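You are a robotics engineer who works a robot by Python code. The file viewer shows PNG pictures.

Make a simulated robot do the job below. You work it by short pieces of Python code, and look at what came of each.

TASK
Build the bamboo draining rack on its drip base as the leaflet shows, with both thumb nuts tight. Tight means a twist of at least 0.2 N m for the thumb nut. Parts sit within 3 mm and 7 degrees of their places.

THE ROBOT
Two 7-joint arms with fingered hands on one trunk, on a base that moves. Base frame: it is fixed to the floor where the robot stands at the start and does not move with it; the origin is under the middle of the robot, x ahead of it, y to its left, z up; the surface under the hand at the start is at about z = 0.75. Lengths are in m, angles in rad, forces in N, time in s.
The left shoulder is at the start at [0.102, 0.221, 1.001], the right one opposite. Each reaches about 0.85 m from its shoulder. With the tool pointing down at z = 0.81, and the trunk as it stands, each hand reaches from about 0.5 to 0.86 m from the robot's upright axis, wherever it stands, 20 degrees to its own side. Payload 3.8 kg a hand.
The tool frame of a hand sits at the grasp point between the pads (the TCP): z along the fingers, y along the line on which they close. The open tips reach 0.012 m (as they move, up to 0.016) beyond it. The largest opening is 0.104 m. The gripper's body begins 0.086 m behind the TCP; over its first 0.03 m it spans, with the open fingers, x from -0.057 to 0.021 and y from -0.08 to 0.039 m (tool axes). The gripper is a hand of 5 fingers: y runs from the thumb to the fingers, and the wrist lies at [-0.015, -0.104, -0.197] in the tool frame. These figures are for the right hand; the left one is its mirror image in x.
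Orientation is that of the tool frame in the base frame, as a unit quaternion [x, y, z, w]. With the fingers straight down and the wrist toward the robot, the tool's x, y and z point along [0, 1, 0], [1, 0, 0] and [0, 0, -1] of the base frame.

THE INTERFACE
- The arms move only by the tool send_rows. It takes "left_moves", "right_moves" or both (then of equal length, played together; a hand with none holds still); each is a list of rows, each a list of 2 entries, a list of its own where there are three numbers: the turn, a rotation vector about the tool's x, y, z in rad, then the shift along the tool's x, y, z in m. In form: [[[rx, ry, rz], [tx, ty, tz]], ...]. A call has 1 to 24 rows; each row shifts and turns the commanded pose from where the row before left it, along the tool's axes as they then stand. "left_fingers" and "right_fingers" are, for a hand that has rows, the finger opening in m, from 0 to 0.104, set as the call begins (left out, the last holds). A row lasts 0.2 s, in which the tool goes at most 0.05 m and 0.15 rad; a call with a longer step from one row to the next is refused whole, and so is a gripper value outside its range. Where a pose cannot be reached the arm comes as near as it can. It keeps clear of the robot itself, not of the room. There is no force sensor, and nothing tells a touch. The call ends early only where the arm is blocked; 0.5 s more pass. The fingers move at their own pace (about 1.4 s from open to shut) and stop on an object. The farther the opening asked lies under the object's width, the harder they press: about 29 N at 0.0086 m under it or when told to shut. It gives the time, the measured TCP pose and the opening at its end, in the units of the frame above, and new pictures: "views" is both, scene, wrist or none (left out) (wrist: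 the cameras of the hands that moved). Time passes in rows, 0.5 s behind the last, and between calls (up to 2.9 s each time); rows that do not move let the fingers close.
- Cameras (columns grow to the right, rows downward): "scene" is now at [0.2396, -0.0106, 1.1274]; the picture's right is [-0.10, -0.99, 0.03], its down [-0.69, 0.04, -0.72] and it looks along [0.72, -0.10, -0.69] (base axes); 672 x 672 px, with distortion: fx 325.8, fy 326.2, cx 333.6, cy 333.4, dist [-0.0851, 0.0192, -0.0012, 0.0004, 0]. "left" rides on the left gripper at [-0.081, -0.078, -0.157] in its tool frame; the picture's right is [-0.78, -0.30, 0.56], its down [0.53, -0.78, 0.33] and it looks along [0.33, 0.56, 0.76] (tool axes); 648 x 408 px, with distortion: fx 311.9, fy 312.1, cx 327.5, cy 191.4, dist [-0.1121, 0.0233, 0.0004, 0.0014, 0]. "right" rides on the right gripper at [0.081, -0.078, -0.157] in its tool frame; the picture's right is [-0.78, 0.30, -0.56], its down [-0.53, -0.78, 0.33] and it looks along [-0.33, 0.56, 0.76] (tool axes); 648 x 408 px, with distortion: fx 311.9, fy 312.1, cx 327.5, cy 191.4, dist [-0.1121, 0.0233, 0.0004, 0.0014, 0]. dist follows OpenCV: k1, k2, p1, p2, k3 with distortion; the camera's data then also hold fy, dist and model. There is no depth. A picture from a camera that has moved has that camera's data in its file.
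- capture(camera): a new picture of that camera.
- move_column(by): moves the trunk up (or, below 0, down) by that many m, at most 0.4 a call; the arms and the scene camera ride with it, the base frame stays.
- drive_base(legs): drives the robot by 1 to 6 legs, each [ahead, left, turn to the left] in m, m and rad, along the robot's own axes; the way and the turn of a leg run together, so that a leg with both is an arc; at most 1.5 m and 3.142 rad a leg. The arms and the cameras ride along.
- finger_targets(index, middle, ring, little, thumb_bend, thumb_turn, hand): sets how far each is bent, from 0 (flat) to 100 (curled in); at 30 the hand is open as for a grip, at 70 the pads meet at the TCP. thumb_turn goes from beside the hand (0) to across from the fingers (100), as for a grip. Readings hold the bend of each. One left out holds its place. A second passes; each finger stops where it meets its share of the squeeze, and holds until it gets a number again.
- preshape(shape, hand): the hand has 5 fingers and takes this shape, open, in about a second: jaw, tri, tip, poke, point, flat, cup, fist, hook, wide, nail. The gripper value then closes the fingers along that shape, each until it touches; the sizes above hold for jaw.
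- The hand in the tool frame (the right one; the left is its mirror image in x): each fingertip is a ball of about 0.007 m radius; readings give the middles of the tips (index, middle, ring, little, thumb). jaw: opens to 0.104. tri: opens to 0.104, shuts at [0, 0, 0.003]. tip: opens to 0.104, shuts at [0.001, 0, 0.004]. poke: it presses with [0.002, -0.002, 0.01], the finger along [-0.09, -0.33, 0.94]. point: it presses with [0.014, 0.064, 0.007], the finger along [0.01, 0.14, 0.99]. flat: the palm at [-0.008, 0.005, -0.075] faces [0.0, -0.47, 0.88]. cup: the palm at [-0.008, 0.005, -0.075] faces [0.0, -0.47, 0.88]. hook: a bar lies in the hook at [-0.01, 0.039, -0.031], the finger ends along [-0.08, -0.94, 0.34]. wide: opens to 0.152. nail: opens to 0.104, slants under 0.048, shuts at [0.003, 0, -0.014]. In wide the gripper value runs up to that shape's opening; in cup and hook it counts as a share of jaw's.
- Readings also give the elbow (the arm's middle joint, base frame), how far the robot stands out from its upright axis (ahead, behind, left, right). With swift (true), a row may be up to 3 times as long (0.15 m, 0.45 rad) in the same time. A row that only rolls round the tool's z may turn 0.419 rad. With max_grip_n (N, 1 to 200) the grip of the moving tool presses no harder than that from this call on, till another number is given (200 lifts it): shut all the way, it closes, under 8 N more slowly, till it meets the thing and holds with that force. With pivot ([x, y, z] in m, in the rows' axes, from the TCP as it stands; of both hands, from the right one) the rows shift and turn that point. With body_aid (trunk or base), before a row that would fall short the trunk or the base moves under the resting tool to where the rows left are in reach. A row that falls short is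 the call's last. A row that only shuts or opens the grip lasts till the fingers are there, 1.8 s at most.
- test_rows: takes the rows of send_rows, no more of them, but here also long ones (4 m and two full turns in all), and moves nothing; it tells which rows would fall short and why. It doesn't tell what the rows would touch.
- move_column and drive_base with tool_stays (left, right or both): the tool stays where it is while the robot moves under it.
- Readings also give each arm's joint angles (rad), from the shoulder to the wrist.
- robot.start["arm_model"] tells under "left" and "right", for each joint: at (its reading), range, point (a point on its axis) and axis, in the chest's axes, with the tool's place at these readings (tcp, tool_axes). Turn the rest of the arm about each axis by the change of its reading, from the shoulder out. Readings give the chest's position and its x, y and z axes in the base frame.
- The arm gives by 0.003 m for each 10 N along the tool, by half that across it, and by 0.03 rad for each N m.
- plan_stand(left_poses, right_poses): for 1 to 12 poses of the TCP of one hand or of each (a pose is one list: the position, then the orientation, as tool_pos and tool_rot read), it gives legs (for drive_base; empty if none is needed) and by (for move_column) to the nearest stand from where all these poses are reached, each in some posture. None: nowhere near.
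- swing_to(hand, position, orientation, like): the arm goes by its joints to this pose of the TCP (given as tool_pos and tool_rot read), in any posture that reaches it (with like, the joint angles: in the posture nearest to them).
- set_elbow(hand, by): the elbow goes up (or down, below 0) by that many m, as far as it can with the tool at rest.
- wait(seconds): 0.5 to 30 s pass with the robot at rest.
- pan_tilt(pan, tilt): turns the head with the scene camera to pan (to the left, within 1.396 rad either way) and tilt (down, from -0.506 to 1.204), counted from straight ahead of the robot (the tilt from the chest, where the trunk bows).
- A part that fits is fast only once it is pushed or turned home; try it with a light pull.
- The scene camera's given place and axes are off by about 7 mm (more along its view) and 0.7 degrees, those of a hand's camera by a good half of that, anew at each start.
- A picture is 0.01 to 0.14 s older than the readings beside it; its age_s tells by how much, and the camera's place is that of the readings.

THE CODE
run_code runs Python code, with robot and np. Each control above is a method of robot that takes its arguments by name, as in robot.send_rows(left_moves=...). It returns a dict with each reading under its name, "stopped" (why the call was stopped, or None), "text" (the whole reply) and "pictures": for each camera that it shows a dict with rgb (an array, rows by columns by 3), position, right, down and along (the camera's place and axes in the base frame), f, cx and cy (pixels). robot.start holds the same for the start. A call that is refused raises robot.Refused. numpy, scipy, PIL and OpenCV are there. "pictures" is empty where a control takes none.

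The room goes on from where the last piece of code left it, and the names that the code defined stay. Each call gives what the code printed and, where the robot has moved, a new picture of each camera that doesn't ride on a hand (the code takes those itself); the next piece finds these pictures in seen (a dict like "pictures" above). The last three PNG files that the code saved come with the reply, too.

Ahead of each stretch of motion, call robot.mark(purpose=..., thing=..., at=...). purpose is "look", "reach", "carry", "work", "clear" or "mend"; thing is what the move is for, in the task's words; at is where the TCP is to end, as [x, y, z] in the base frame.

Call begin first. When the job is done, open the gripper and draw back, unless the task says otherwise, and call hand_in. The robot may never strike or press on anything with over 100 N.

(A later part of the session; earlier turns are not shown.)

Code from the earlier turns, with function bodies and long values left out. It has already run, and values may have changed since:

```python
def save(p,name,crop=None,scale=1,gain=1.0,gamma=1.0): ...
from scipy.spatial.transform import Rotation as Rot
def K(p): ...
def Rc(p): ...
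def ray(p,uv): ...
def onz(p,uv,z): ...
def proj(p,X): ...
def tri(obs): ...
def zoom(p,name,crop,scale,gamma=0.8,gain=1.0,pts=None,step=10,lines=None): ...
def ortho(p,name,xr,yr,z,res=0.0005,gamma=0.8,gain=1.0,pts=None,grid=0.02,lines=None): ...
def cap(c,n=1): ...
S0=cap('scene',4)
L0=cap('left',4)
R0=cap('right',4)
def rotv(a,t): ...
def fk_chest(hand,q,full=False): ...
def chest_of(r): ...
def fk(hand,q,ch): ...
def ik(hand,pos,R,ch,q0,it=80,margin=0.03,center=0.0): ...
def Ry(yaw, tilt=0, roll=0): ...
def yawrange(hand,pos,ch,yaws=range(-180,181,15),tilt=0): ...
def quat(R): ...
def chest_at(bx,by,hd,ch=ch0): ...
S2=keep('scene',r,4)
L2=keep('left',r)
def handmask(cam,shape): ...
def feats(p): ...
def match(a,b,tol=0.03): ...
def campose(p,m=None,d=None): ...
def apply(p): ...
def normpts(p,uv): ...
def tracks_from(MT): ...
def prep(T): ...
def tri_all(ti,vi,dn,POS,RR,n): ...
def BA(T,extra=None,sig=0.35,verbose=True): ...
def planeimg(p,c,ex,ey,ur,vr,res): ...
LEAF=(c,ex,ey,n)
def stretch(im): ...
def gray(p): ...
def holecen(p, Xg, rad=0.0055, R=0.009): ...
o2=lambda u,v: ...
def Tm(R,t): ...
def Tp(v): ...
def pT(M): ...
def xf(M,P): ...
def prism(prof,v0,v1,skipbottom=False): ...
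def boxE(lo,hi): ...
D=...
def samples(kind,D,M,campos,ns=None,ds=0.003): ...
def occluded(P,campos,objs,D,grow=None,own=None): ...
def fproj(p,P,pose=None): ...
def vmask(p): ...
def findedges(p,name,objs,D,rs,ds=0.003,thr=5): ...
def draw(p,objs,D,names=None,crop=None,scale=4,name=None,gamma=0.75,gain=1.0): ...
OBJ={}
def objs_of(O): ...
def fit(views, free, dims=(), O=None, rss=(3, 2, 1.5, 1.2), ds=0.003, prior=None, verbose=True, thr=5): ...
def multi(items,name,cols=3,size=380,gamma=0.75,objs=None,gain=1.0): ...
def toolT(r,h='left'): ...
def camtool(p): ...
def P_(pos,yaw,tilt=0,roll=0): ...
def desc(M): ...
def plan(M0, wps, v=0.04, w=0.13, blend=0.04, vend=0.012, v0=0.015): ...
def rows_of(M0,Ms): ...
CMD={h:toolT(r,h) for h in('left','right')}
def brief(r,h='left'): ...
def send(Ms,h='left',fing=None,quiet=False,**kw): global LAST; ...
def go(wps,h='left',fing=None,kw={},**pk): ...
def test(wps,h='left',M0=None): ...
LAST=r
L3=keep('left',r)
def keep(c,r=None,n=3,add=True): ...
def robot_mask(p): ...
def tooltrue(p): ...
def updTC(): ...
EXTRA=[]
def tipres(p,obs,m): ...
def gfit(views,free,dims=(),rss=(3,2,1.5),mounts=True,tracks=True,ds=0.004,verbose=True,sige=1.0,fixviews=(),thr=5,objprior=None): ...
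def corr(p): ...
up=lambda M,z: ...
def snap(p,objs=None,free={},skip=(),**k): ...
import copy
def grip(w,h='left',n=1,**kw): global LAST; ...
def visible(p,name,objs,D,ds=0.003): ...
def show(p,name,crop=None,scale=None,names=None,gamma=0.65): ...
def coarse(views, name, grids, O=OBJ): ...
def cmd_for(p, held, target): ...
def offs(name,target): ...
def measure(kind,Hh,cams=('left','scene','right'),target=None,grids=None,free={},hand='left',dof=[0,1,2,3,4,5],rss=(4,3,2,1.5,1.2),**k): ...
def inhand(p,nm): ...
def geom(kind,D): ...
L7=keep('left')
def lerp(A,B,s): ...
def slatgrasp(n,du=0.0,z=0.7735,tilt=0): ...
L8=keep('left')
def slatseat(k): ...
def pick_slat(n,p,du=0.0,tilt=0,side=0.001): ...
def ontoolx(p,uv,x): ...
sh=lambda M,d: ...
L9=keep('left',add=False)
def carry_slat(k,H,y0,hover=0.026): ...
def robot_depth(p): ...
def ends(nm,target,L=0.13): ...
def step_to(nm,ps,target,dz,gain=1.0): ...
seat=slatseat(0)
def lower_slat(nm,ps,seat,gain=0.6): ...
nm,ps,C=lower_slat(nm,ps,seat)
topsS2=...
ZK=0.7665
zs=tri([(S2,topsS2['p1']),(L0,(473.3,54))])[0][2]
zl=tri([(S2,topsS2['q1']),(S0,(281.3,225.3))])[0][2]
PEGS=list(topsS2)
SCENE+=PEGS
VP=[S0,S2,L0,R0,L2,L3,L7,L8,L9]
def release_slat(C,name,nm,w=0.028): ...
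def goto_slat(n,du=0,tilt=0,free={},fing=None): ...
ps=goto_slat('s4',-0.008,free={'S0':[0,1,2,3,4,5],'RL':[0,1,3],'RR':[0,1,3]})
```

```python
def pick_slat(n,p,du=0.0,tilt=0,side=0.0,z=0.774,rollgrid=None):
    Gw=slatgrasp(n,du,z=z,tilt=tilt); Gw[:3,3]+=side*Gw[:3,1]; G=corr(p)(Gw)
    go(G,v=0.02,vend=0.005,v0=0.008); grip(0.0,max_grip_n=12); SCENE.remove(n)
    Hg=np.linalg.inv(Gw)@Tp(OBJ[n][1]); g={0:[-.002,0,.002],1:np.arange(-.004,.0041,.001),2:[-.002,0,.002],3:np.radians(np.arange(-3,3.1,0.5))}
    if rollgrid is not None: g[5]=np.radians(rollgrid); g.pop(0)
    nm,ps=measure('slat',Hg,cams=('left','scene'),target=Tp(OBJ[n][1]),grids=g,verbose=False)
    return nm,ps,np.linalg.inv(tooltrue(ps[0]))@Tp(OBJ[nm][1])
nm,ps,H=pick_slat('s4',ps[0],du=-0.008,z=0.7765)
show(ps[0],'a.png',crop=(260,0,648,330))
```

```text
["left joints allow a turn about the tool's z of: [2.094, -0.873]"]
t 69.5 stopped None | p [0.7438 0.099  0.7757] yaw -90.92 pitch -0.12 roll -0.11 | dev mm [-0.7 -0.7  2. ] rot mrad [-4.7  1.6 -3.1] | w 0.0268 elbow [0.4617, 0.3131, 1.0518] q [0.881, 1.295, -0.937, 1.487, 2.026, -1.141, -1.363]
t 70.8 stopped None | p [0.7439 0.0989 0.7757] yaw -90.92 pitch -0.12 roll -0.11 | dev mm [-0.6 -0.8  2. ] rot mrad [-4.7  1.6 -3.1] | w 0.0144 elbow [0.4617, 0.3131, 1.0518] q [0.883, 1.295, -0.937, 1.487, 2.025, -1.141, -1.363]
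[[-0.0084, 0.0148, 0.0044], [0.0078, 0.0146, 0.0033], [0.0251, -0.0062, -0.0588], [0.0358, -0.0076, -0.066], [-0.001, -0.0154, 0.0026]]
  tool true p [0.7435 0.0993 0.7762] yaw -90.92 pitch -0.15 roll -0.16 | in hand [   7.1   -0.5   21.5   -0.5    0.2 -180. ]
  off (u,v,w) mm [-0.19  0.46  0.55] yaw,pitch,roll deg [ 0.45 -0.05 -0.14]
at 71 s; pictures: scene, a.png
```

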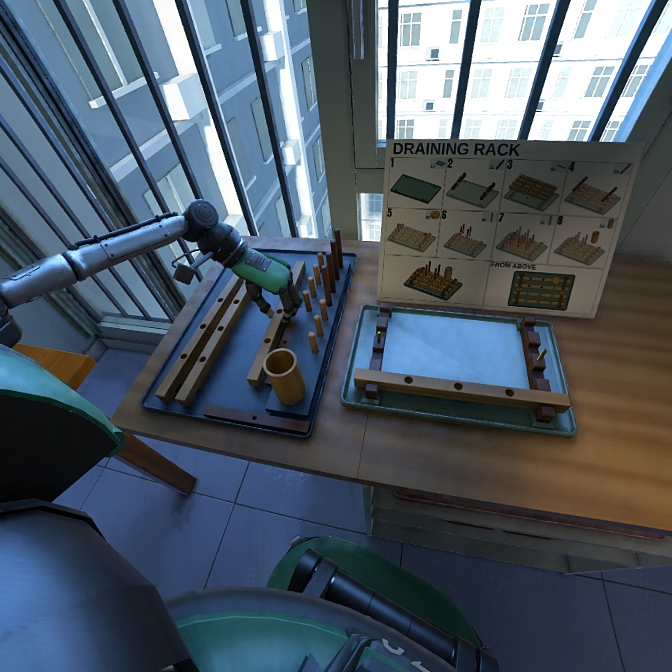

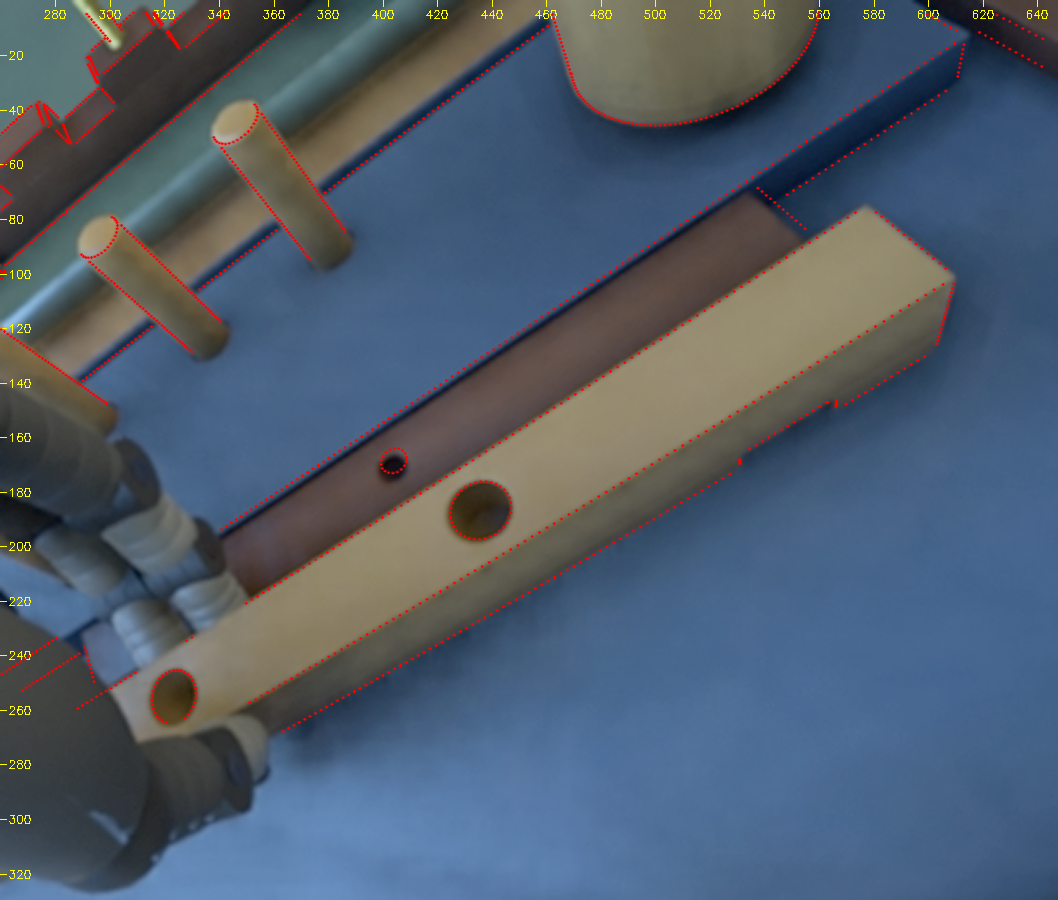

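```python
def sdist(P,name):
    kind,v=OBJ[name]; E,B,C=geom(kind,D); o=xf(np.linalg.inv(Tp(v)),P); d=np.full(len(P),9.)
    for lo,hi in B:
        q=np.maximum(np.array(lo)-o,o-np.array(hi)); d=np.minimum(d,np.linalg.norm(np.maximum(q,0),axis=1)+np.minimum(q.max(1),0))
    for c,r,z0,z1 in C:
        q=np.c_[np.linalg.norm(o[:,:2]-c,axis=1)-r,np.maximum(z0-o[:,2],o[:,2]-z1)]; d=np.minimum(d,np.linalg.norm(np.maximum(q,0),axis=1)+np.minimum(q.max(1),0))
    return d
def leafdist(P):
    c,ex,ey,n=LEAF; o=np.c_[(P-c)@ex,(P-c)@ey,(P-c)@n]; q=np.maximum(np.array([-0.2,-0.18,-0.01])-o,o-np.array([0.225,0.14,0.0])); return np.linalg.norm(np.maximum(q,0),axis=1)+np.minimum(q.max(1),0)
def handspheres(tips,sx=1):
    tips=np.array(tips); S=[]
    def cap_(a,b,ra,rb,tag,n=6):
        for s in np.linspace(0,1,n): S.append((np.array(a)*(1-s)+np.array(b)*s,ra*(1-s)+rb*s,tag))
    for i in range(4):
        t=tips[i]; kn=np.array([sx*(-0.011+0.018*i),0.024 if i<3 else 0.018,-0.077 if i<3 else -0.083])
        if t[2]>-0.03:
            ex=0.004 if i==1 else 0; dip=t+np.array([0,0.008+ex,-0.013+ex/2])-np.array([0,0.22*(t[1]-0.014),0]); pip=t+np.array([0,0.018+1.7*ex,-0.037+ex])-np.array([0,0.5*(t[1]-0.014),0])
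            cap_(t,dip,0.0072,0.008,'f%d'%i,3); cap_(dip,pip,0.008,0.009,'f%d'%i,4); cap_(pip,kn,0.009,0.011,'f%d'%i)
        else:
            pip=np.array([t[0]+sx*0.001,0.018,-0.037 if i==2 else -0.047]); dip=np.array([t[0],-0.005,-0.042 if i==2 else -0.05]); cap_(kn,pip,0.011,0.009,'f%d'%i); cap_(pip,dip,0.009,0.008,'f%d'%i,4); cap_(dip,t,0.008,0.007,'f%d'%i,3)
    t=tips[4]; ip=t+np.array([0,-0.0155,-0.023])-np.array([0,0.3*(t[1]+0.015),0]); mp=np.array([0,-0.045,-0.06]); cap_(t,ip,0.0075,0.0105,'th',5); cap_(ip,mp,0.0105,0.015,'th'); cap_(mp,[0,-0.04,-0.1],0.017,0.02,'th')
    for x in(0,0.018,0.036): cap_([sx*x,0.012,-0.088],[sx*(0.008+x/3),-0.06,-0.15],0.018,0.025,'palm')
    cap_([sx*0.015,-0.07,-0.16],[sx*0.015,-0.104,-0.197],0.036,0.045,'wrist',3); cap_([-sx*0.081,-0.082,-0.165],[-sx*0.081,-0.095,-0.18],0.025,0.025,'cam',2)
    return np.array([s[0] for s in S]),np.array([s[1] for s in S]),[s[2] for s in S]
def clearance(Ms,tips=None,held=None,ignore=(),sub=3,top=4,M0=None,sx=1):
    Pn,Rd,tg=handspheres(LAST['left_fingertips'] if tips is None else tips,sx)
    if held:
        hp=samples(held[0],D,held[1],np.array([0,0,-5.])+[0.1,0.1,0],ds=0.008)[0]; Pn=np.vstack([Pn,hp]); Rd=np.r_[Rd,np.zeros(len(hp))]; tg=tg+['held']*len(hp)
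    Ms=([M0] if M0 is not None else [])+list(Ms); A=[Ms[0]]+[lerp(a,b,s) for a,b in zip(Ms[:-1],Ms[1:]) for s in np.arange(1,sub+1)/sub]
    P=np.vstack([xf(M,Pn) for M in A]); R=np.tile(Rd,len(A)); out=[]
    for n in [s for s in SCENE if s not in ignore]+['leaflet']:
        d=(leafdist(P) if n=='leaflet' else sdist(P,n))-R; i=d.argmin(); out.append((round(d[i]*1000,1),n,tg[i%len(Pn)],round(i//len(Pn)/max(len(A)-1,1),2)))
    out.sort(); print('  clearance mm',[(float(a),b,c,float(d)) for a,b,c,d in out[:top]]); return out
def carry_slat(k,H,hover=0.024,dry=False):
    Gt=slatseat(k)@np.linalg.inv(H); C0=CMD['left']; x1=Gt[0,3]
    W=[up(C0,0.105),P_((0.5*C0[0,3]+0.5*0.71,min(C0[1,3],0.15)-0.015,0.935),-80),P_((0.5*0.71+0.5*x1,-0.07,0.93),-36),Tm(Gt[:3,:3],Gt[:3,3]+[0,0.02,0.115]),up(Gt,hover)]
    Ms=plan(C0,W,v0=0.006,vend=0.005,blend=0.035,w=0.12); cl=clearance(Ms[2:-3],held=('slat',H),top=5)
    if dry or cl[0][0]<3: return None,None
    robot.mark(purpose='carry',thing='slat',at=Gt[:3,3].tolist())
    r=send(Ms); print(r['left_fingertips'])
    nm,ps=measure('slat',H,cams=('left','scene','right'),target=slatseat(k),grids={0:np.arange(-.003,.0031,.0015),2:[-.002,0,.002],3:np.radians(np.arange(-4,4.1,0.5)),4:np.radians(np.arange(-4,4.1,1))},verbose=False); ends(nm,slatseat(k))
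    return nm,ps
nm,ps=carry_slat(1,H)
if nm: show(ps[0],'a.png',crop=(260,0,648,330))
```

```text
clearance mm [(27.2, 'cup', 'held', 0.09), (28.0, 'RL', 'held', 1.0), (28.0, 'RR', 'held', 1.0), (37.9, 'p4', 'f1', 0.0), (40.2, 'p5', 'held', 0.0)]
["left joints allow a turn about the tool's z of: [4.189, -1.571]"]
t 75.4 stopped None | p [ 0.6601 -0.242   0.8183] yaw -1.78 pitch 0.24 roll -0.08 | dev mm [-0.3 -0.4  0.6] rot mrad [2.4 4.3 1. ] | w 0.0128 elbow [0.5526, 0.1012, 0.971] q [1.152, 0.452, -1.285, 1.923, 0.421, -1.733, 1.501]
[[-0.0076, 0.0136, 0.0038], [0.0096, 0.0136, 0.0035], [0.0244, -0.0045, -0.0648], [0.0378, -0.0062, -0.0702], [-0.0013, -0.0158, 0.0022]]
  tool true p [ 0.6605 -0.2431  0.8181] yaw -1.97 pitch 0.11 roll -0.20 | in hand [   7.7   -0.9   23.1   -1.5   -1.  -178.8]
  off (u,v,w) mm [-0.89  0.36 22.83] yaw,pitch,roll deg [0.84 1.16 1.33]
  ends mm (-u) [-0.8 -1.5 25.5] (+u) [-0.9  2.3 20.2]
at 75 s; pictures: scene, a.png
```

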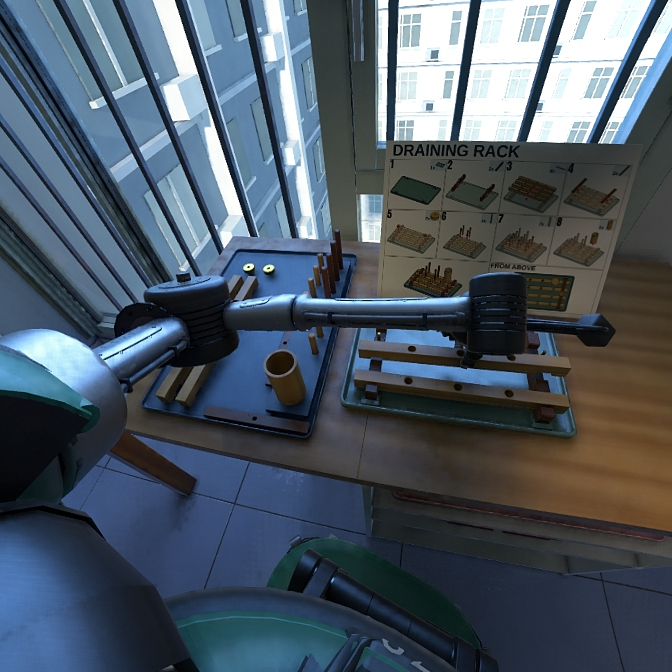

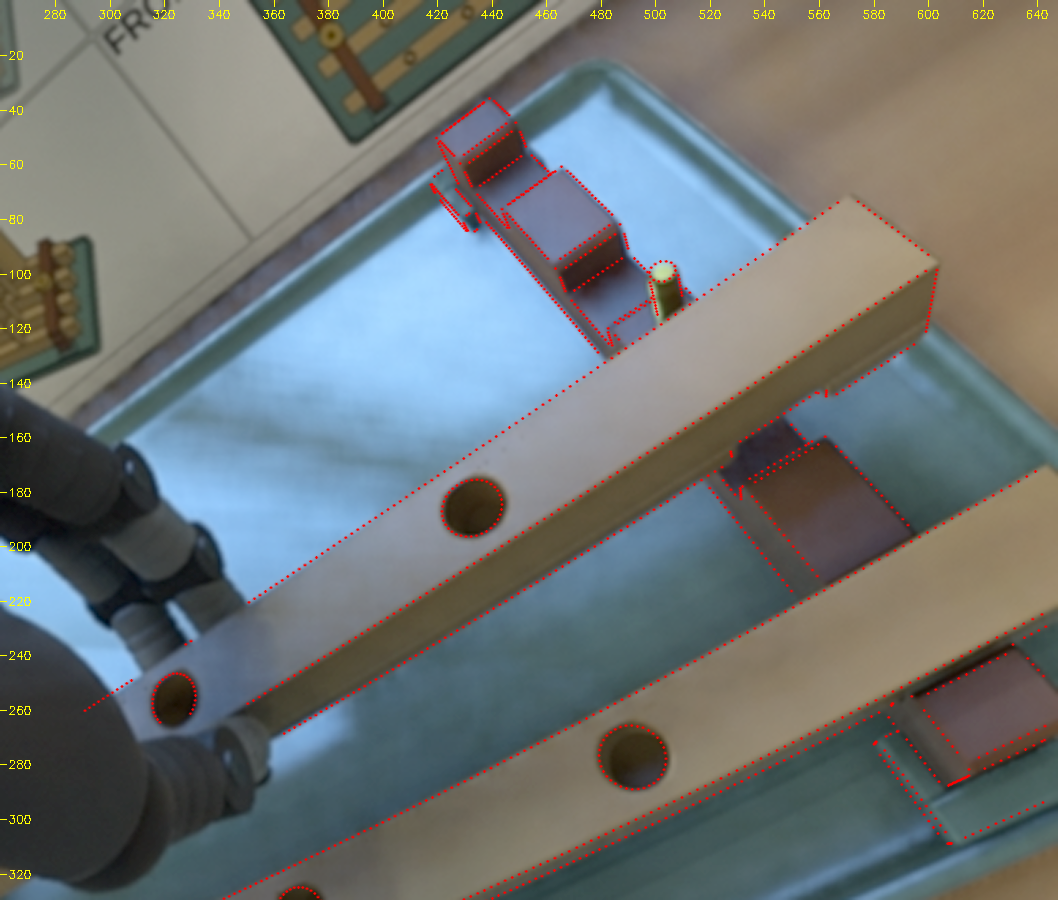

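```python
def approach_slat(nm,ps,seat,gy=0.3):
    C,H=step_to(nm,ps,seat,0.0155,0.85)
    dy=Rot.from_matrix(C[:3,:3]@CMD['left'][:3,:3].T).as_rotvec()[2]; C[:3,:3]=rotv([0,0,1],-dy*(1-gy))@C[:3,:3]
    go(C,v=0.006,vend=0.003,v0=0.004)
    nm,ps=measure('slat',H,cams=('left','scene','right'),target=seat,grids={3:np.radians(np.arange(-1.5,1.6,0.5)),4:np.radians([-1,0,1])},verbose=False); ends(nm,seat); return nm,ps
seat=slatseat(1); nm,ps=approach_slat(nm,ps,seat)
```

```text
["left joints allow a turn about the tool's z of: [4.189, -1.571]"]
t 76.3 stopped None | p [ 0.6602 -0.2431  0.8129] yaw -1.79 pitch -1.36 roll 0.91 | dev mm [-0.  -1.9  2.7] rot mrad [ 1.7 -4.5  4.7] | w 0.0137 elbow [0.5554, 0.1038, 0.9692] q [1.148, 0.445, -1.311, 1.92, 0.384, -1.738, 1.508]
  tool true p [ 0.6604 -0.2425  0.8122] yaw -2.01 pitch -1.37 roll 0.87 | in hand [   7.9   -0.7   23.5    0.2   -1.6 -178.2]
  off (u,v,w) mm [ 0.34 -0.42 16.68] yaw,pitch,roll deg [-0.88  0.75  0.45]
  ends mm (-u) [ 0.4  1.6 18.4] (+u) [ 0.3 -2.4 15. ]
at 76 s; pictures: scene
```

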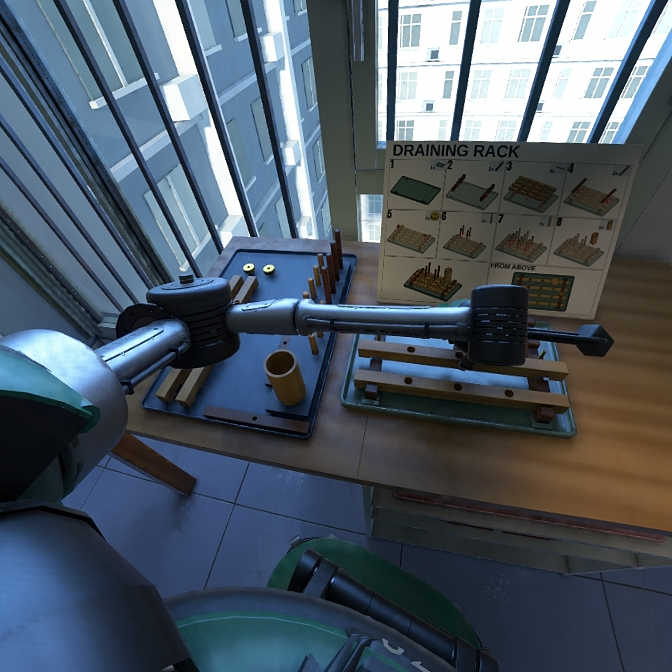

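```python
nm,ps,C=lower_slat(nm,ps,seat,0.7)
show(ps[0],'a.png',crop=(400,0,648,330)); show(ps[1],'b.png',crop=(320,280,600,450))
```

```text
["left joints allow a turn about the tool's z of: [4.189, -1.571]"]
t 77.7 stopped None | p [ 0.6599 -0.2422  0.7937] yaw -1.48 pitch -1.68 roll 1.40 | dev mm [ 0.  -0.5  2.7] rot mrad [ 1.1 -4.5 -0.4] | w 0.0139 elbow [0.5481, 0.0988, 0.9664] q [1.126, 0.433, -1.335, 1.885, 0.346, -1.716, 1.52]
[[-0.0076, 0.0136, 0.0038], [0.0096, 0.0136, 0.0035], [0.0244, -0.0045, -0.0648], [0.0378, -0.0062, -0.0702], [-0.0002, -0.0155, 0.0026]]
  tool true p [ 0.6612 -0.2431  0.7938] yaw -1.52 pitch -1.90 roll 1.41 | in hand [   8.    -1.7   22.     0.1   -1.7 -177.6]
  off (u,v,w) mm [-0.01 -0.26 -0.21] yaw,pitch,roll deg [-0.24  0.27  0.53]
  ends mm (-u) [-0.   0.3  0.4] (+u) [-0.  -0.8 -0.8]
at 78 s; pictures: scene, a.png, b.png
```

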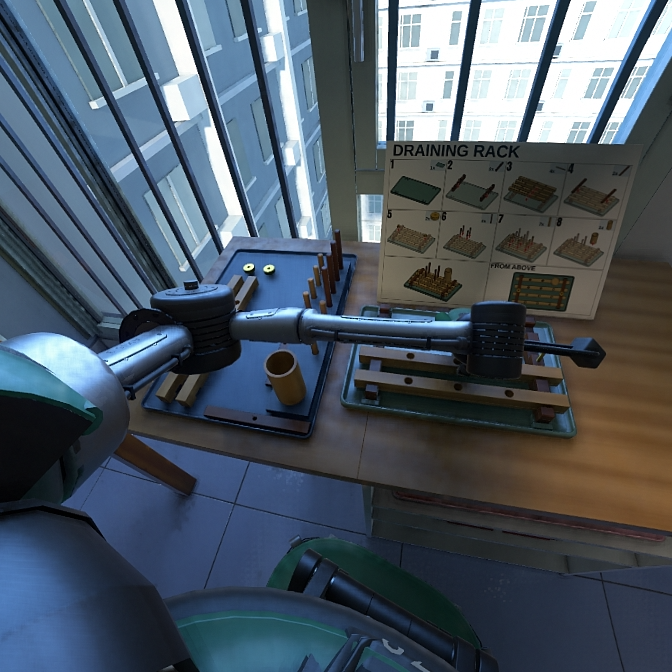

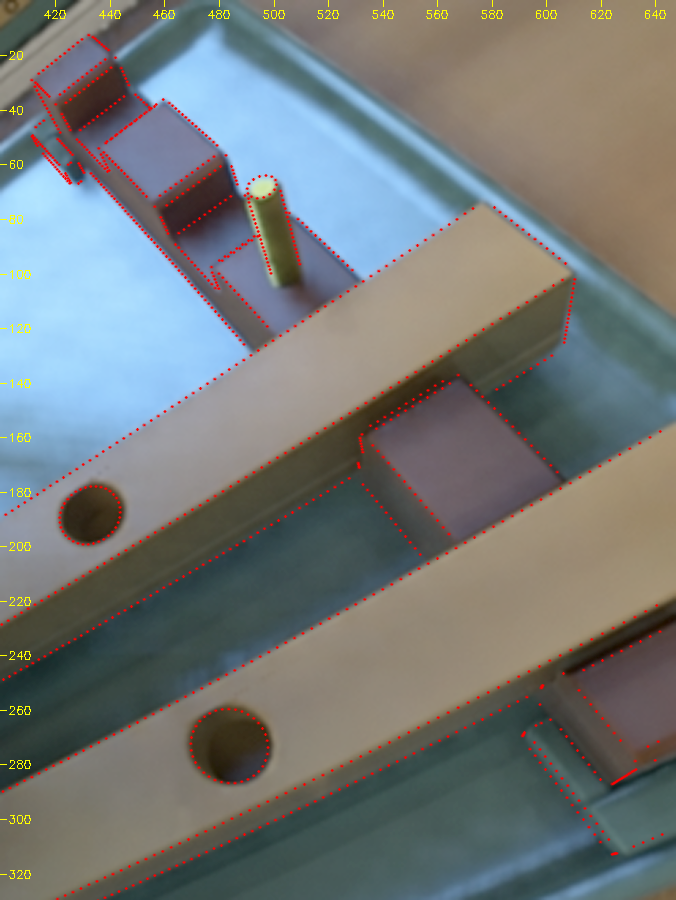

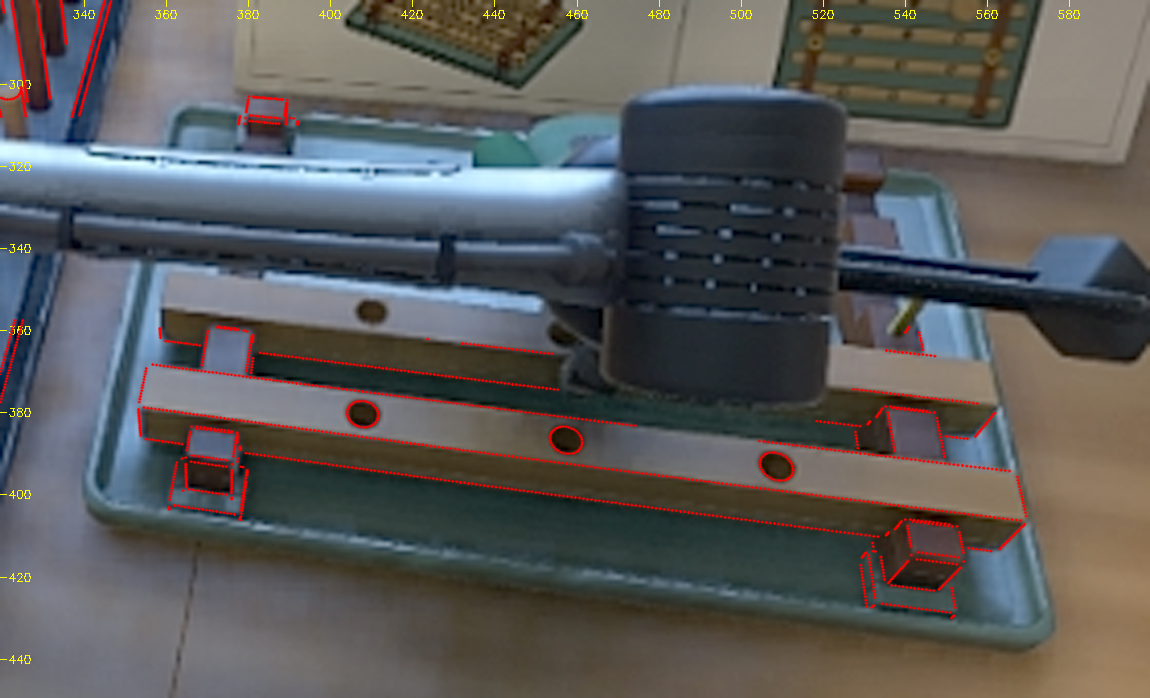

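```python
release_slat(C,'S1',nm,0.026)
Gw=slatgrasp('s2',0,z=0.771,tilt=-12); Gw[:3,3]+=0.0025*np.r_[Gw[:2,1],0]; clearance([up(Gw,0.03),Gw])
ps=goto_slat('s2',0,tilt=-12,free={'S1':[0,1,2,3,4,5],'S0':[0,1,2,3,4,5],'s1':[0,1,3],'c1':[0,1,2,3]}); offs('S1',slatseat(1)); ends('S1',slatseat(1))
Gw=slatgrasp('s2',0,z=0.771,tilt=-12); Gw[:3,3]+=0.0025*np.r_[Gw[:2,1],0]; clearance([up(Gw,0.03),Gw])
show(ps[0],'a.png'); zoom(ps[1],'b.png',(225,295,325,445),6,gamma=0.6);
```

```text
["left joints allow a turn about the tool's z of: [4.189, -1.571]"]
t 80.2 stopped None | p [ 0.66   -0.2439  0.7924] yaw -1.48 pitch -1.60 roll 1.48 | dev mm [ 0.1 -2.2  1.4] rot mrad [ 2.5 -3.1 -0.4] | w 0.0251 elbow [0.5493, 0.1, 0.9645] q [1.124, 0.433, -1.335, 1.883, 0.342, -1.714, 1.522]
[[-0.007, 0.0199, 0.004], [0.009, 0.0198, 0.0038], [0.0255, -0.0064, -0.059], [0.0367, -0.0081, -0.0639], [-0.0004, -0.0209, 0.003]]
  clearance mm [(0.8, 's1', 'th', 1.0), (1.1, 's2', 'th', 1.0), (71.0, 'c1', 'f1', 1.0), (87.2, 'block', 'f1', 1.0)]
["left joints allow a turn about the tool's z of: [2.094, -0.873]"]
t 84.5 stopped None | p [0.6938 0.2068 0.8095] yaw -92.76 pitch 12.18 roll 0.05 | dev mm [0.3 0.7 1. ] rot mrad [ 3. -1.  1.] | w 0.0252 elbow [0.4041, 0.3488, 1.1217] q [0.932, 1.614, -1.051, 1.663, 2.025, -1.176, -1.417]
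s2 [0.6934 0.2061 0.7544] deg [-2.79  0.    0.  ] sd [0.1 0.1 0.8]
S1 [ 0.6607 -0.2347  0.7717] deg [88.54  0.13 -0.04] sd [0.3 0.2 0.4 2.  3.3 8.7]
S0 [ 0.6126 -0.2338  0.7719] deg [88.62  0.06  0.06] sd [0.4 0.2 0.6 2.8 4.9 7.9]
s1 [0.6944 0.2458 0.7546] deg [-3.87  0.    0.  ] sd [0.2 0.1 0.9]
c1 [0.6877 0.0723 0.7595] deg [-0.68  0.    0.  ] sd [0.3 0.2 0.3 3.5]
left d [ 0.3  0.  -0.8  3.  -1.7 -2.6]
scene d [ 0.  -0.1  0.1  0.  -0.2  0. ]
right d [ 0.6 -0.4  0.1  1.1  0.9  0.7]
edges 8052 mad 0.17
p [0.694  0.2072 0.8099] yaw -92.64 pitch 11.98 roll -0.03 [[-0.007, 0.0199, 0.004], [0.009, 0.0198, 0.0038], [0.0245, -0.0071, -0.0559], [0.0365, -0.0072, -0.0623], [-0.0004, -0.0209, 0.003]]
  off (u,v,w) mm [-0.16 -0.53 -0.47] yaw,pitch,roll deg [-0.12  0.13 -0.04]
  ends mm (-u) [-0.2 -0.2 -0.2] (+u) [-0.2 -0.8 -0.8]
  clearance mm [(0.4, 's1', 'th', 1.0), (1.1, 's2', 'th', 1.0), (70.3, 'c1', 'f1', 1.0), (87.2, 'block', 'f1', 1.0)]
at 85 s; pictures: scene, a.png, b.png
```

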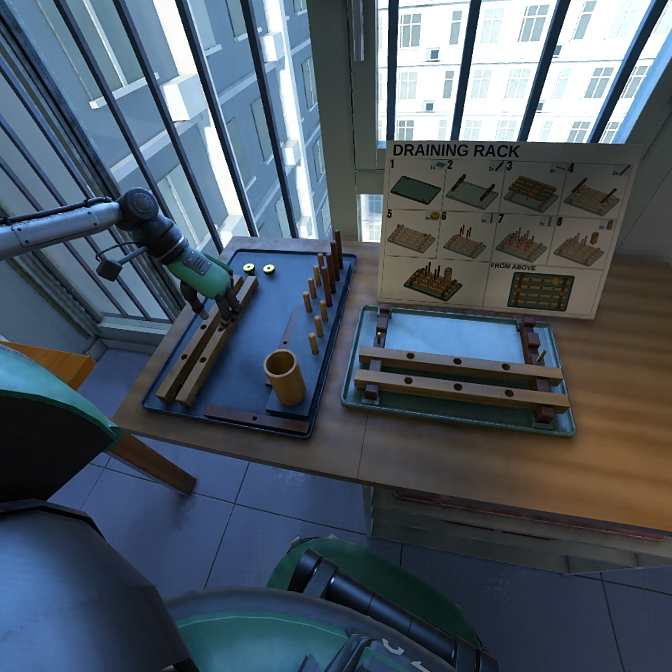

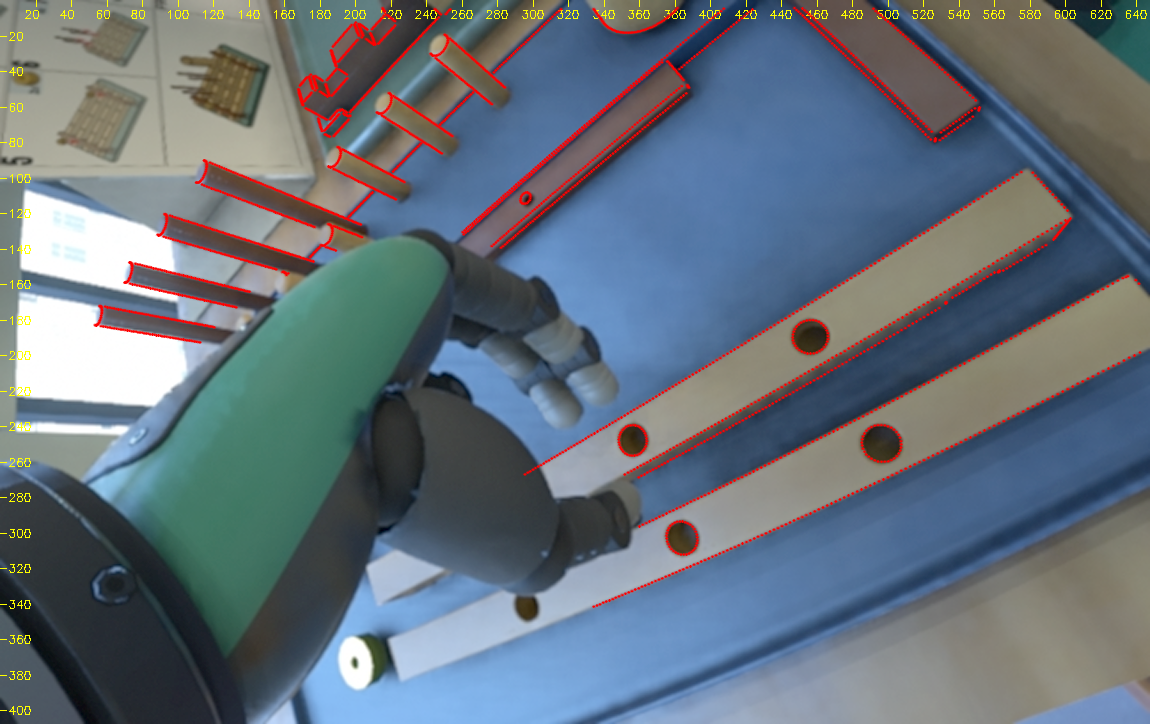

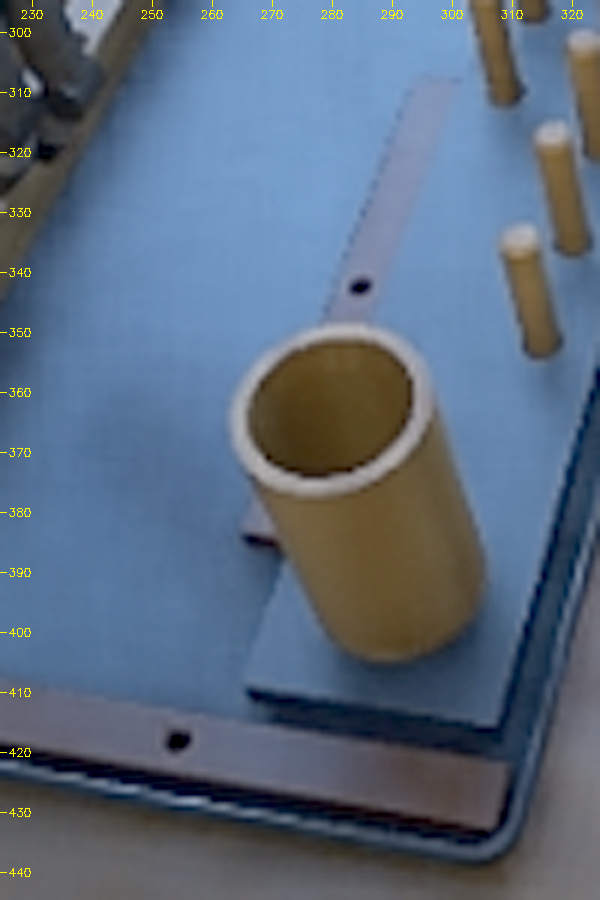

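```python
def pick_slat2(n,p,Gw,pre=None,rollgrid=None):
    cf=corr(p); G=cf(Gw)
    go(([cf(pre)] if pre is not None else [])+[G],v=0.015,vend=0.004,v0=0.008,blend=0.004); grip(0.0,max_grip_n=12); SCENE.remove(n)
    Hg=np.linalg.inv(Gw)@Tp(OBJ[n][1]); g={1:np.arange(-.004,.0041,.001),2:[-.002,0,.002],3:np.radians(np.arange(-3,3.1,0.5))}
    if rollgrid is not None: g[5]=np.radians(rollgrid)
    nm,ps=measure('slat',Hg,cams=('left','scene'),target=Tp(OBJ[n][1]),grids=g,verbose=False)
    return nm,ps,np.linalg.inv(tooltrue(ps[0]))@Tp(OBJ[nm][1])
Gw[2,3]=0.7712
nm,ps,H=pick_slat2('s2',ps[0],Gw,pre=sh(Gw,[0,0.0013,0.009]),rollgrid=[-4,0,4,8,12])
show(ps[0],'a.png',crop=(260,0,648,400))
```

```text
["left joints allow a turn about the tool's z of: [2.094, -0.873]"]
t 85.6 stopped None | p [0.6928 0.2022 0.7716] yaw -92.64 pitch 12.06 roll 0.07 | dev mm [ 0.  -0.3  1.8] rot mrad [ 0.7 -0.7  5.6] | w 0.0252 elbow [0.4159, 0.3422, 1.1101] q [0.885, 1.566, -1.086, 1.634, 2.005, -1.098, -1.44]
t 86.5 stopped None | p [0.6929 0.2023 0.7715] yaw -92.63 pitch 12.06 roll 0.18 | dev mm [ 0.1 -0.2  1.7] rot mrad [ 0.6 -2.7  5.4] | w 0.0166 elbow [0.4159, 0.3422, 1.1101] q [0.885, 1.566, -1.086, 1.634, 2.005, -1.096, -1.442]
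[[-0.0093, 0.0146, 0.005], [0.0082, 0.0148, 0.0032], [0.0255, -0.0077, -0.0578], [0.0362, -0.0077, -0.0633], [-0.0001, -0.0161, 0.0031]]
  tool true p [0.6929 0.2022 0.7719] yaw -92.52 pitch 12.05 roll 0.24 | in hand [  0.5   1.4  17.3   0.1  -0.3 169.4]
  off (u,v,w) mm [ 0.25 -1.62  0.21] yaw,pitch,roll deg [0.15 0.05 1.48]
at 87 s; pictures: scene, a.png
```

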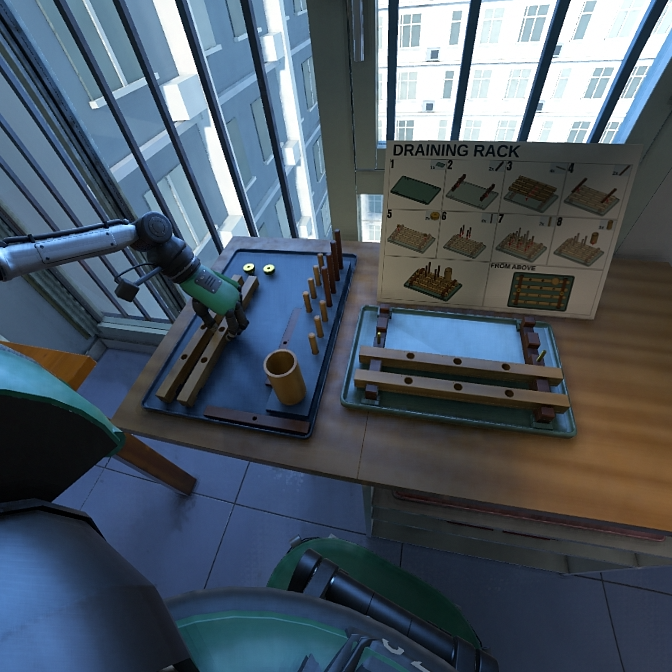

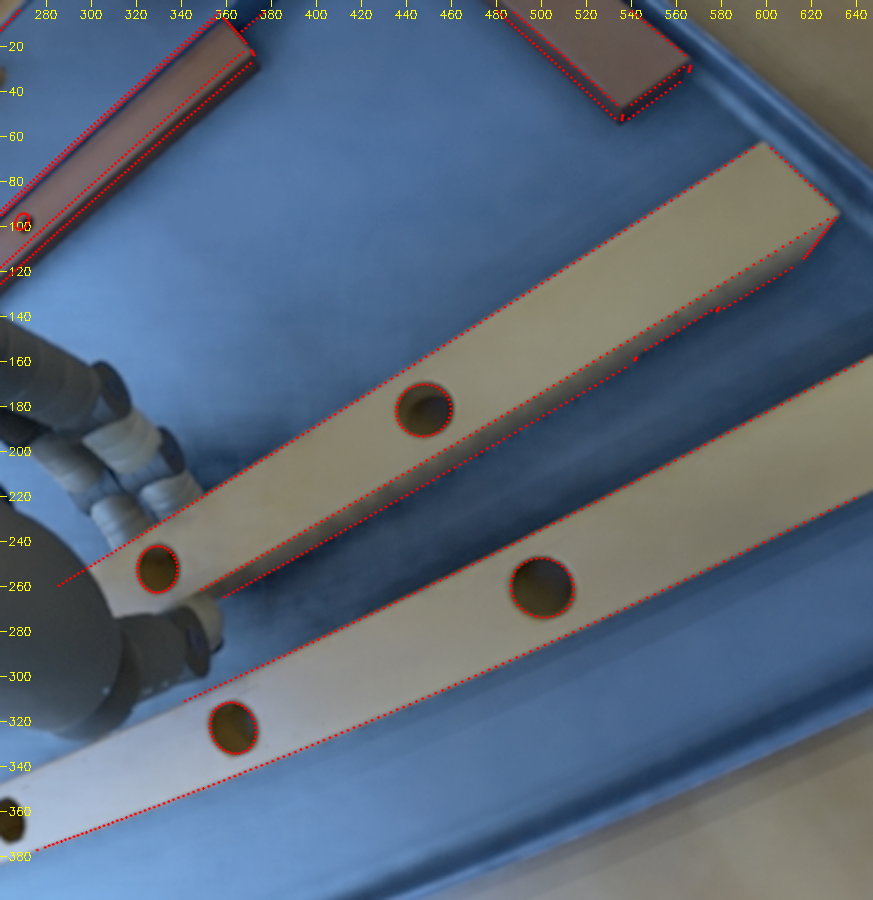

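```python
def carry_slat(k,H,hover=0.024,tilt=0):
    Gt=slatseat(k)@np.linalg.inv(H); C0=CMD['left']; x1=Gt[0,3]
    W=[up(C0,0.10),P_((0.5*C0[0,3]+0.5*0.71,min(C0[1,3],0.17)-0.02,0.93),-76,tilt),P_((0.5*0.71+0.5*x1,-0.07,0.93),-33,tilt),Tm(Gt[:3,:3],Gt[:3,3]+[0,0.02,0.115]),up(Gt,hover)]
    Ms=plan(C0,W,v0=0.006,vend=0.005,blend=0.035,w=0.12); cl=clearance(Ms[3:-3],held=('slat',H),top=5)
    t=robot.test_rows(left_moves=rows_of(C0,W))['text']; print(t.split('\n')[0])
    if cl[0][0]<3 or 'every row' not in t: return None,None
    robot.mark(purpose='carry',thing='slat',at=Gt[:3,3].tolist())
    r=send(Ms); print(r['left_fingertips'])
    g={0:np.arange(-.003,.0031,.0015),2:[-.002,0,.002],3:np.radians(np.arange(-3,3.1,0.5)),4:np.radians(np.arange(-3,3.1,1))}
    if tilt: g[5]=np.radians([0,4,8,12])
    nm,ps=measure('slat',H,cams=('left','scene','right'),target=slatseat(k),grids=g,verbose=False); ends(nm,slatseat(k))
    return nm,ps
nm,ps=carry_slat(2,H,tilt=-10)
if nm: show(ps[0],'a.png',crop=(260,0,648,400))
```

```text
clearance mm [(25.3, 'RR', 'held', 1.0), (25.4, 'RL', 'held', 1.0), (40.3, 'q1', 'held', 0.73), (51.1, 'S1', 'held', 1.0), (55.0, 'cup', 'held', 0.31)]
every row is in reach
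["left joints allow a turn about the tool's z of: [2.618, -1.745]"]
t 91.3 stopped None | p [ 0.7095 -0.2373  0.8143] yaw -1.43 pitch 10.55 roll 0.36 | dev mm [-0.4 -1.1  0.8] rot mrad [ 1.1 -0.4 -4. ] | w 0.0162 elbow [0.5709, 0.0972, 1.0038] q [1.264, 0.45, -1.265, 1.672, 0.693, -1.607, 1.365]
[[-0.0094, 0.014, 0.0027], [0.0089, 0.0143, 0.0037], [0.025, -0.0045, -0.066], [0.0375, -0.0048, -0.0706], [-0.0001, -0.0161, 0.0031]]
  tool true p [ 0.7106 -0.2377  0.8148] yaw -1.37 pitch 10.40 roll 0.37 | in hand [  0.5   1.   18.2   0.3  -2.2 175.5]
  off (u,v,w) mm [-1.36 -0.18 24.53] yaw,pitch,roll deg [-0.02  1.85  5.88]
  ends mm (-u) [-1.3 -0.1 28.7] (+u) [-1.4 -0.2 20.3]
at 91 s; pictures: scene, a.png
```

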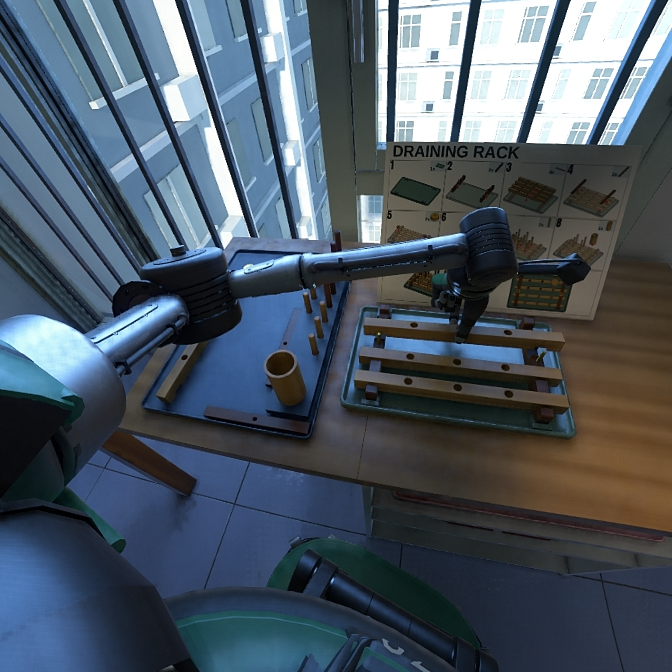

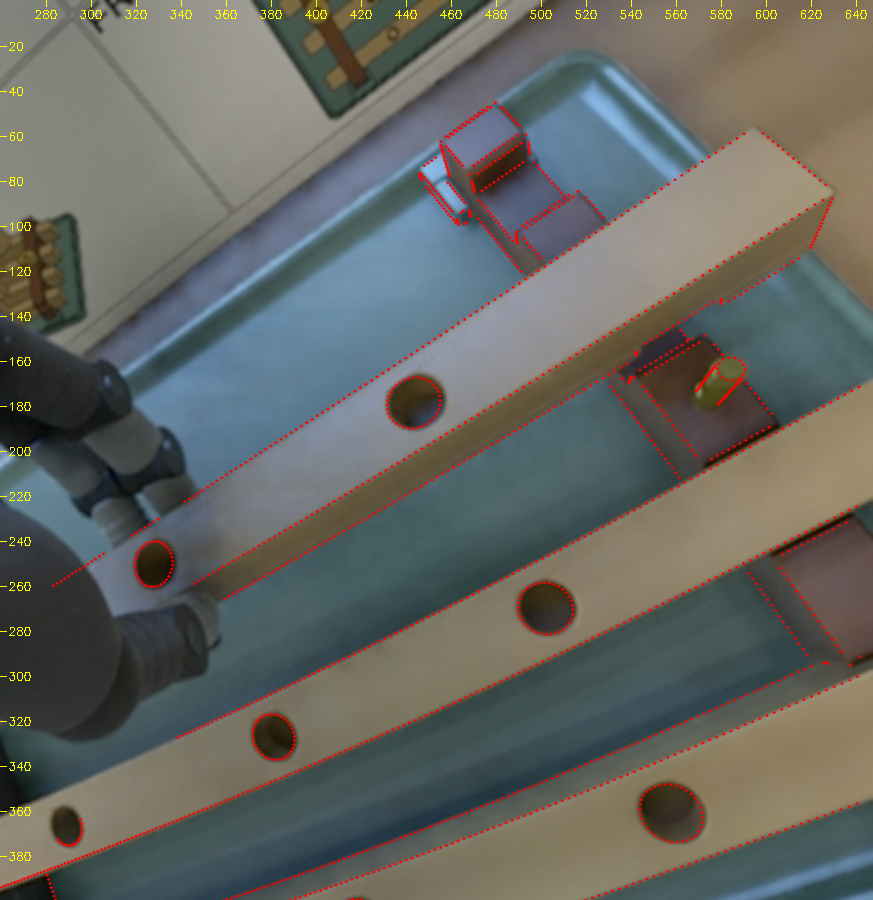

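```python
def approach_slat(nm,ps,seat,gy=0.5,gain=1.0):
    C,H=step_to(nm,ps,seat,0.0155,gain)
    dy=Rot.from_matrix(C[:3,:3]@CMD['left'][:3,:3].T).as_rotvec()[2]; C[:3,:3]=rotv([0,0,1],-dy*(1-gy))@C[:3,:3]
    go(C,v=0.006,w=0.04,vend=0.003,v0=0.004)
    nm,ps=measure('slat',H,cams=('left','scene','right'),target=seat,grids={3:np.radians(np.arange(-1.5,1.6,0.5)),4:np.radians([-1,0,1])},verbose=False); ends(nm,seat); return nm,ps
seat=slatseat(2); nm,ps=approach_slat(nm,ps,seat)
v=pT(np.linalg.inv(seat)@Tp(OBJ[nm][1]))
if abs(v[0])<0.0025 and abs(v[1])+0.13*abs(v[3])<0.004 and abs(v[5])<0.05:
    nm,ps,C=lower_slat(nm,ps,seat,0.7)
show(ps[0],'a.png',crop=(400,0,648,330)); show(ps[1],'b.png',crop=(320,280,600,450))
```

```text
["left joints allow a turn about the tool's z of: [2.793, -1.92]"]
t 92.4 stopped None | p [ 0.7077 -0.2356  0.8058] yaw -0.97 pitch 4.88 roll 2.07 | dev mm [-0.2 -0.2  1.2] rot mrad [-1.2  3.2 -0.9] | w 0.0162 elbow [0.568, 0.0984, 0.9987] q [1.253, 0.449, -1.321, 1.716, 0.576, -1.616, 1.422]
  tool true p [ 0.7093 -0.2365  0.806 ] yaw -1.01 pitch 4.68 roll 2.12 | in hand [  0.5   1.   18.3   0.2  -2.2 175. ]
  off (u,v,w) mm [ 0.29 -0.62 15.52] yaw,pitch,roll deg [ 0.18  0.08 -0.34]
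  ends mm (-u) [ 0.3 -1.  15.7] (+u) [ 0.3 -0.2 15.3]
["left joints allow a turn about the tool's z of: [2.793, -1.745]"]
t 93.8 stopped None | p [ 0.7084 -0.2351  0.7892] yaw -0.97 pitch 4.88 roll 2.07 | dev mm [0.8 0.5 2.6] rot mrad [-2.2 -0.9  1.3] | w 0.0163 elbow [0.5639, 0.099, 0.9916] q [1.229, 0.445, -1.335, 1.696, 0.552, -1.587, 1.429]
[[-0.0094, 0.014, 0.0027], [0.0089, 0.0143, 0.0037], [0.025, -0.0045, -0.066], [0.0375, -0.0048, -0.0706], [-0.0001, -0.0161, 0.0031]]
  tool true p [ 0.709  -0.2366  0.7892] yaw -1.05 pitch 4.63 roll 2.09 | in hand [  0.4   0.1  17.3   0.5  -2.3 175.8]
  off (u,v,w) mm [ 0.02  0.42 -0.15] yaw,pitch,roll deg [-0.18  0.26  0.39]
  ends mm (-u) [0.  0.8 0.4] (+u) [ 0.   0.  -0.7]
at 94 s; pictures: scene, a.png, b.png
```

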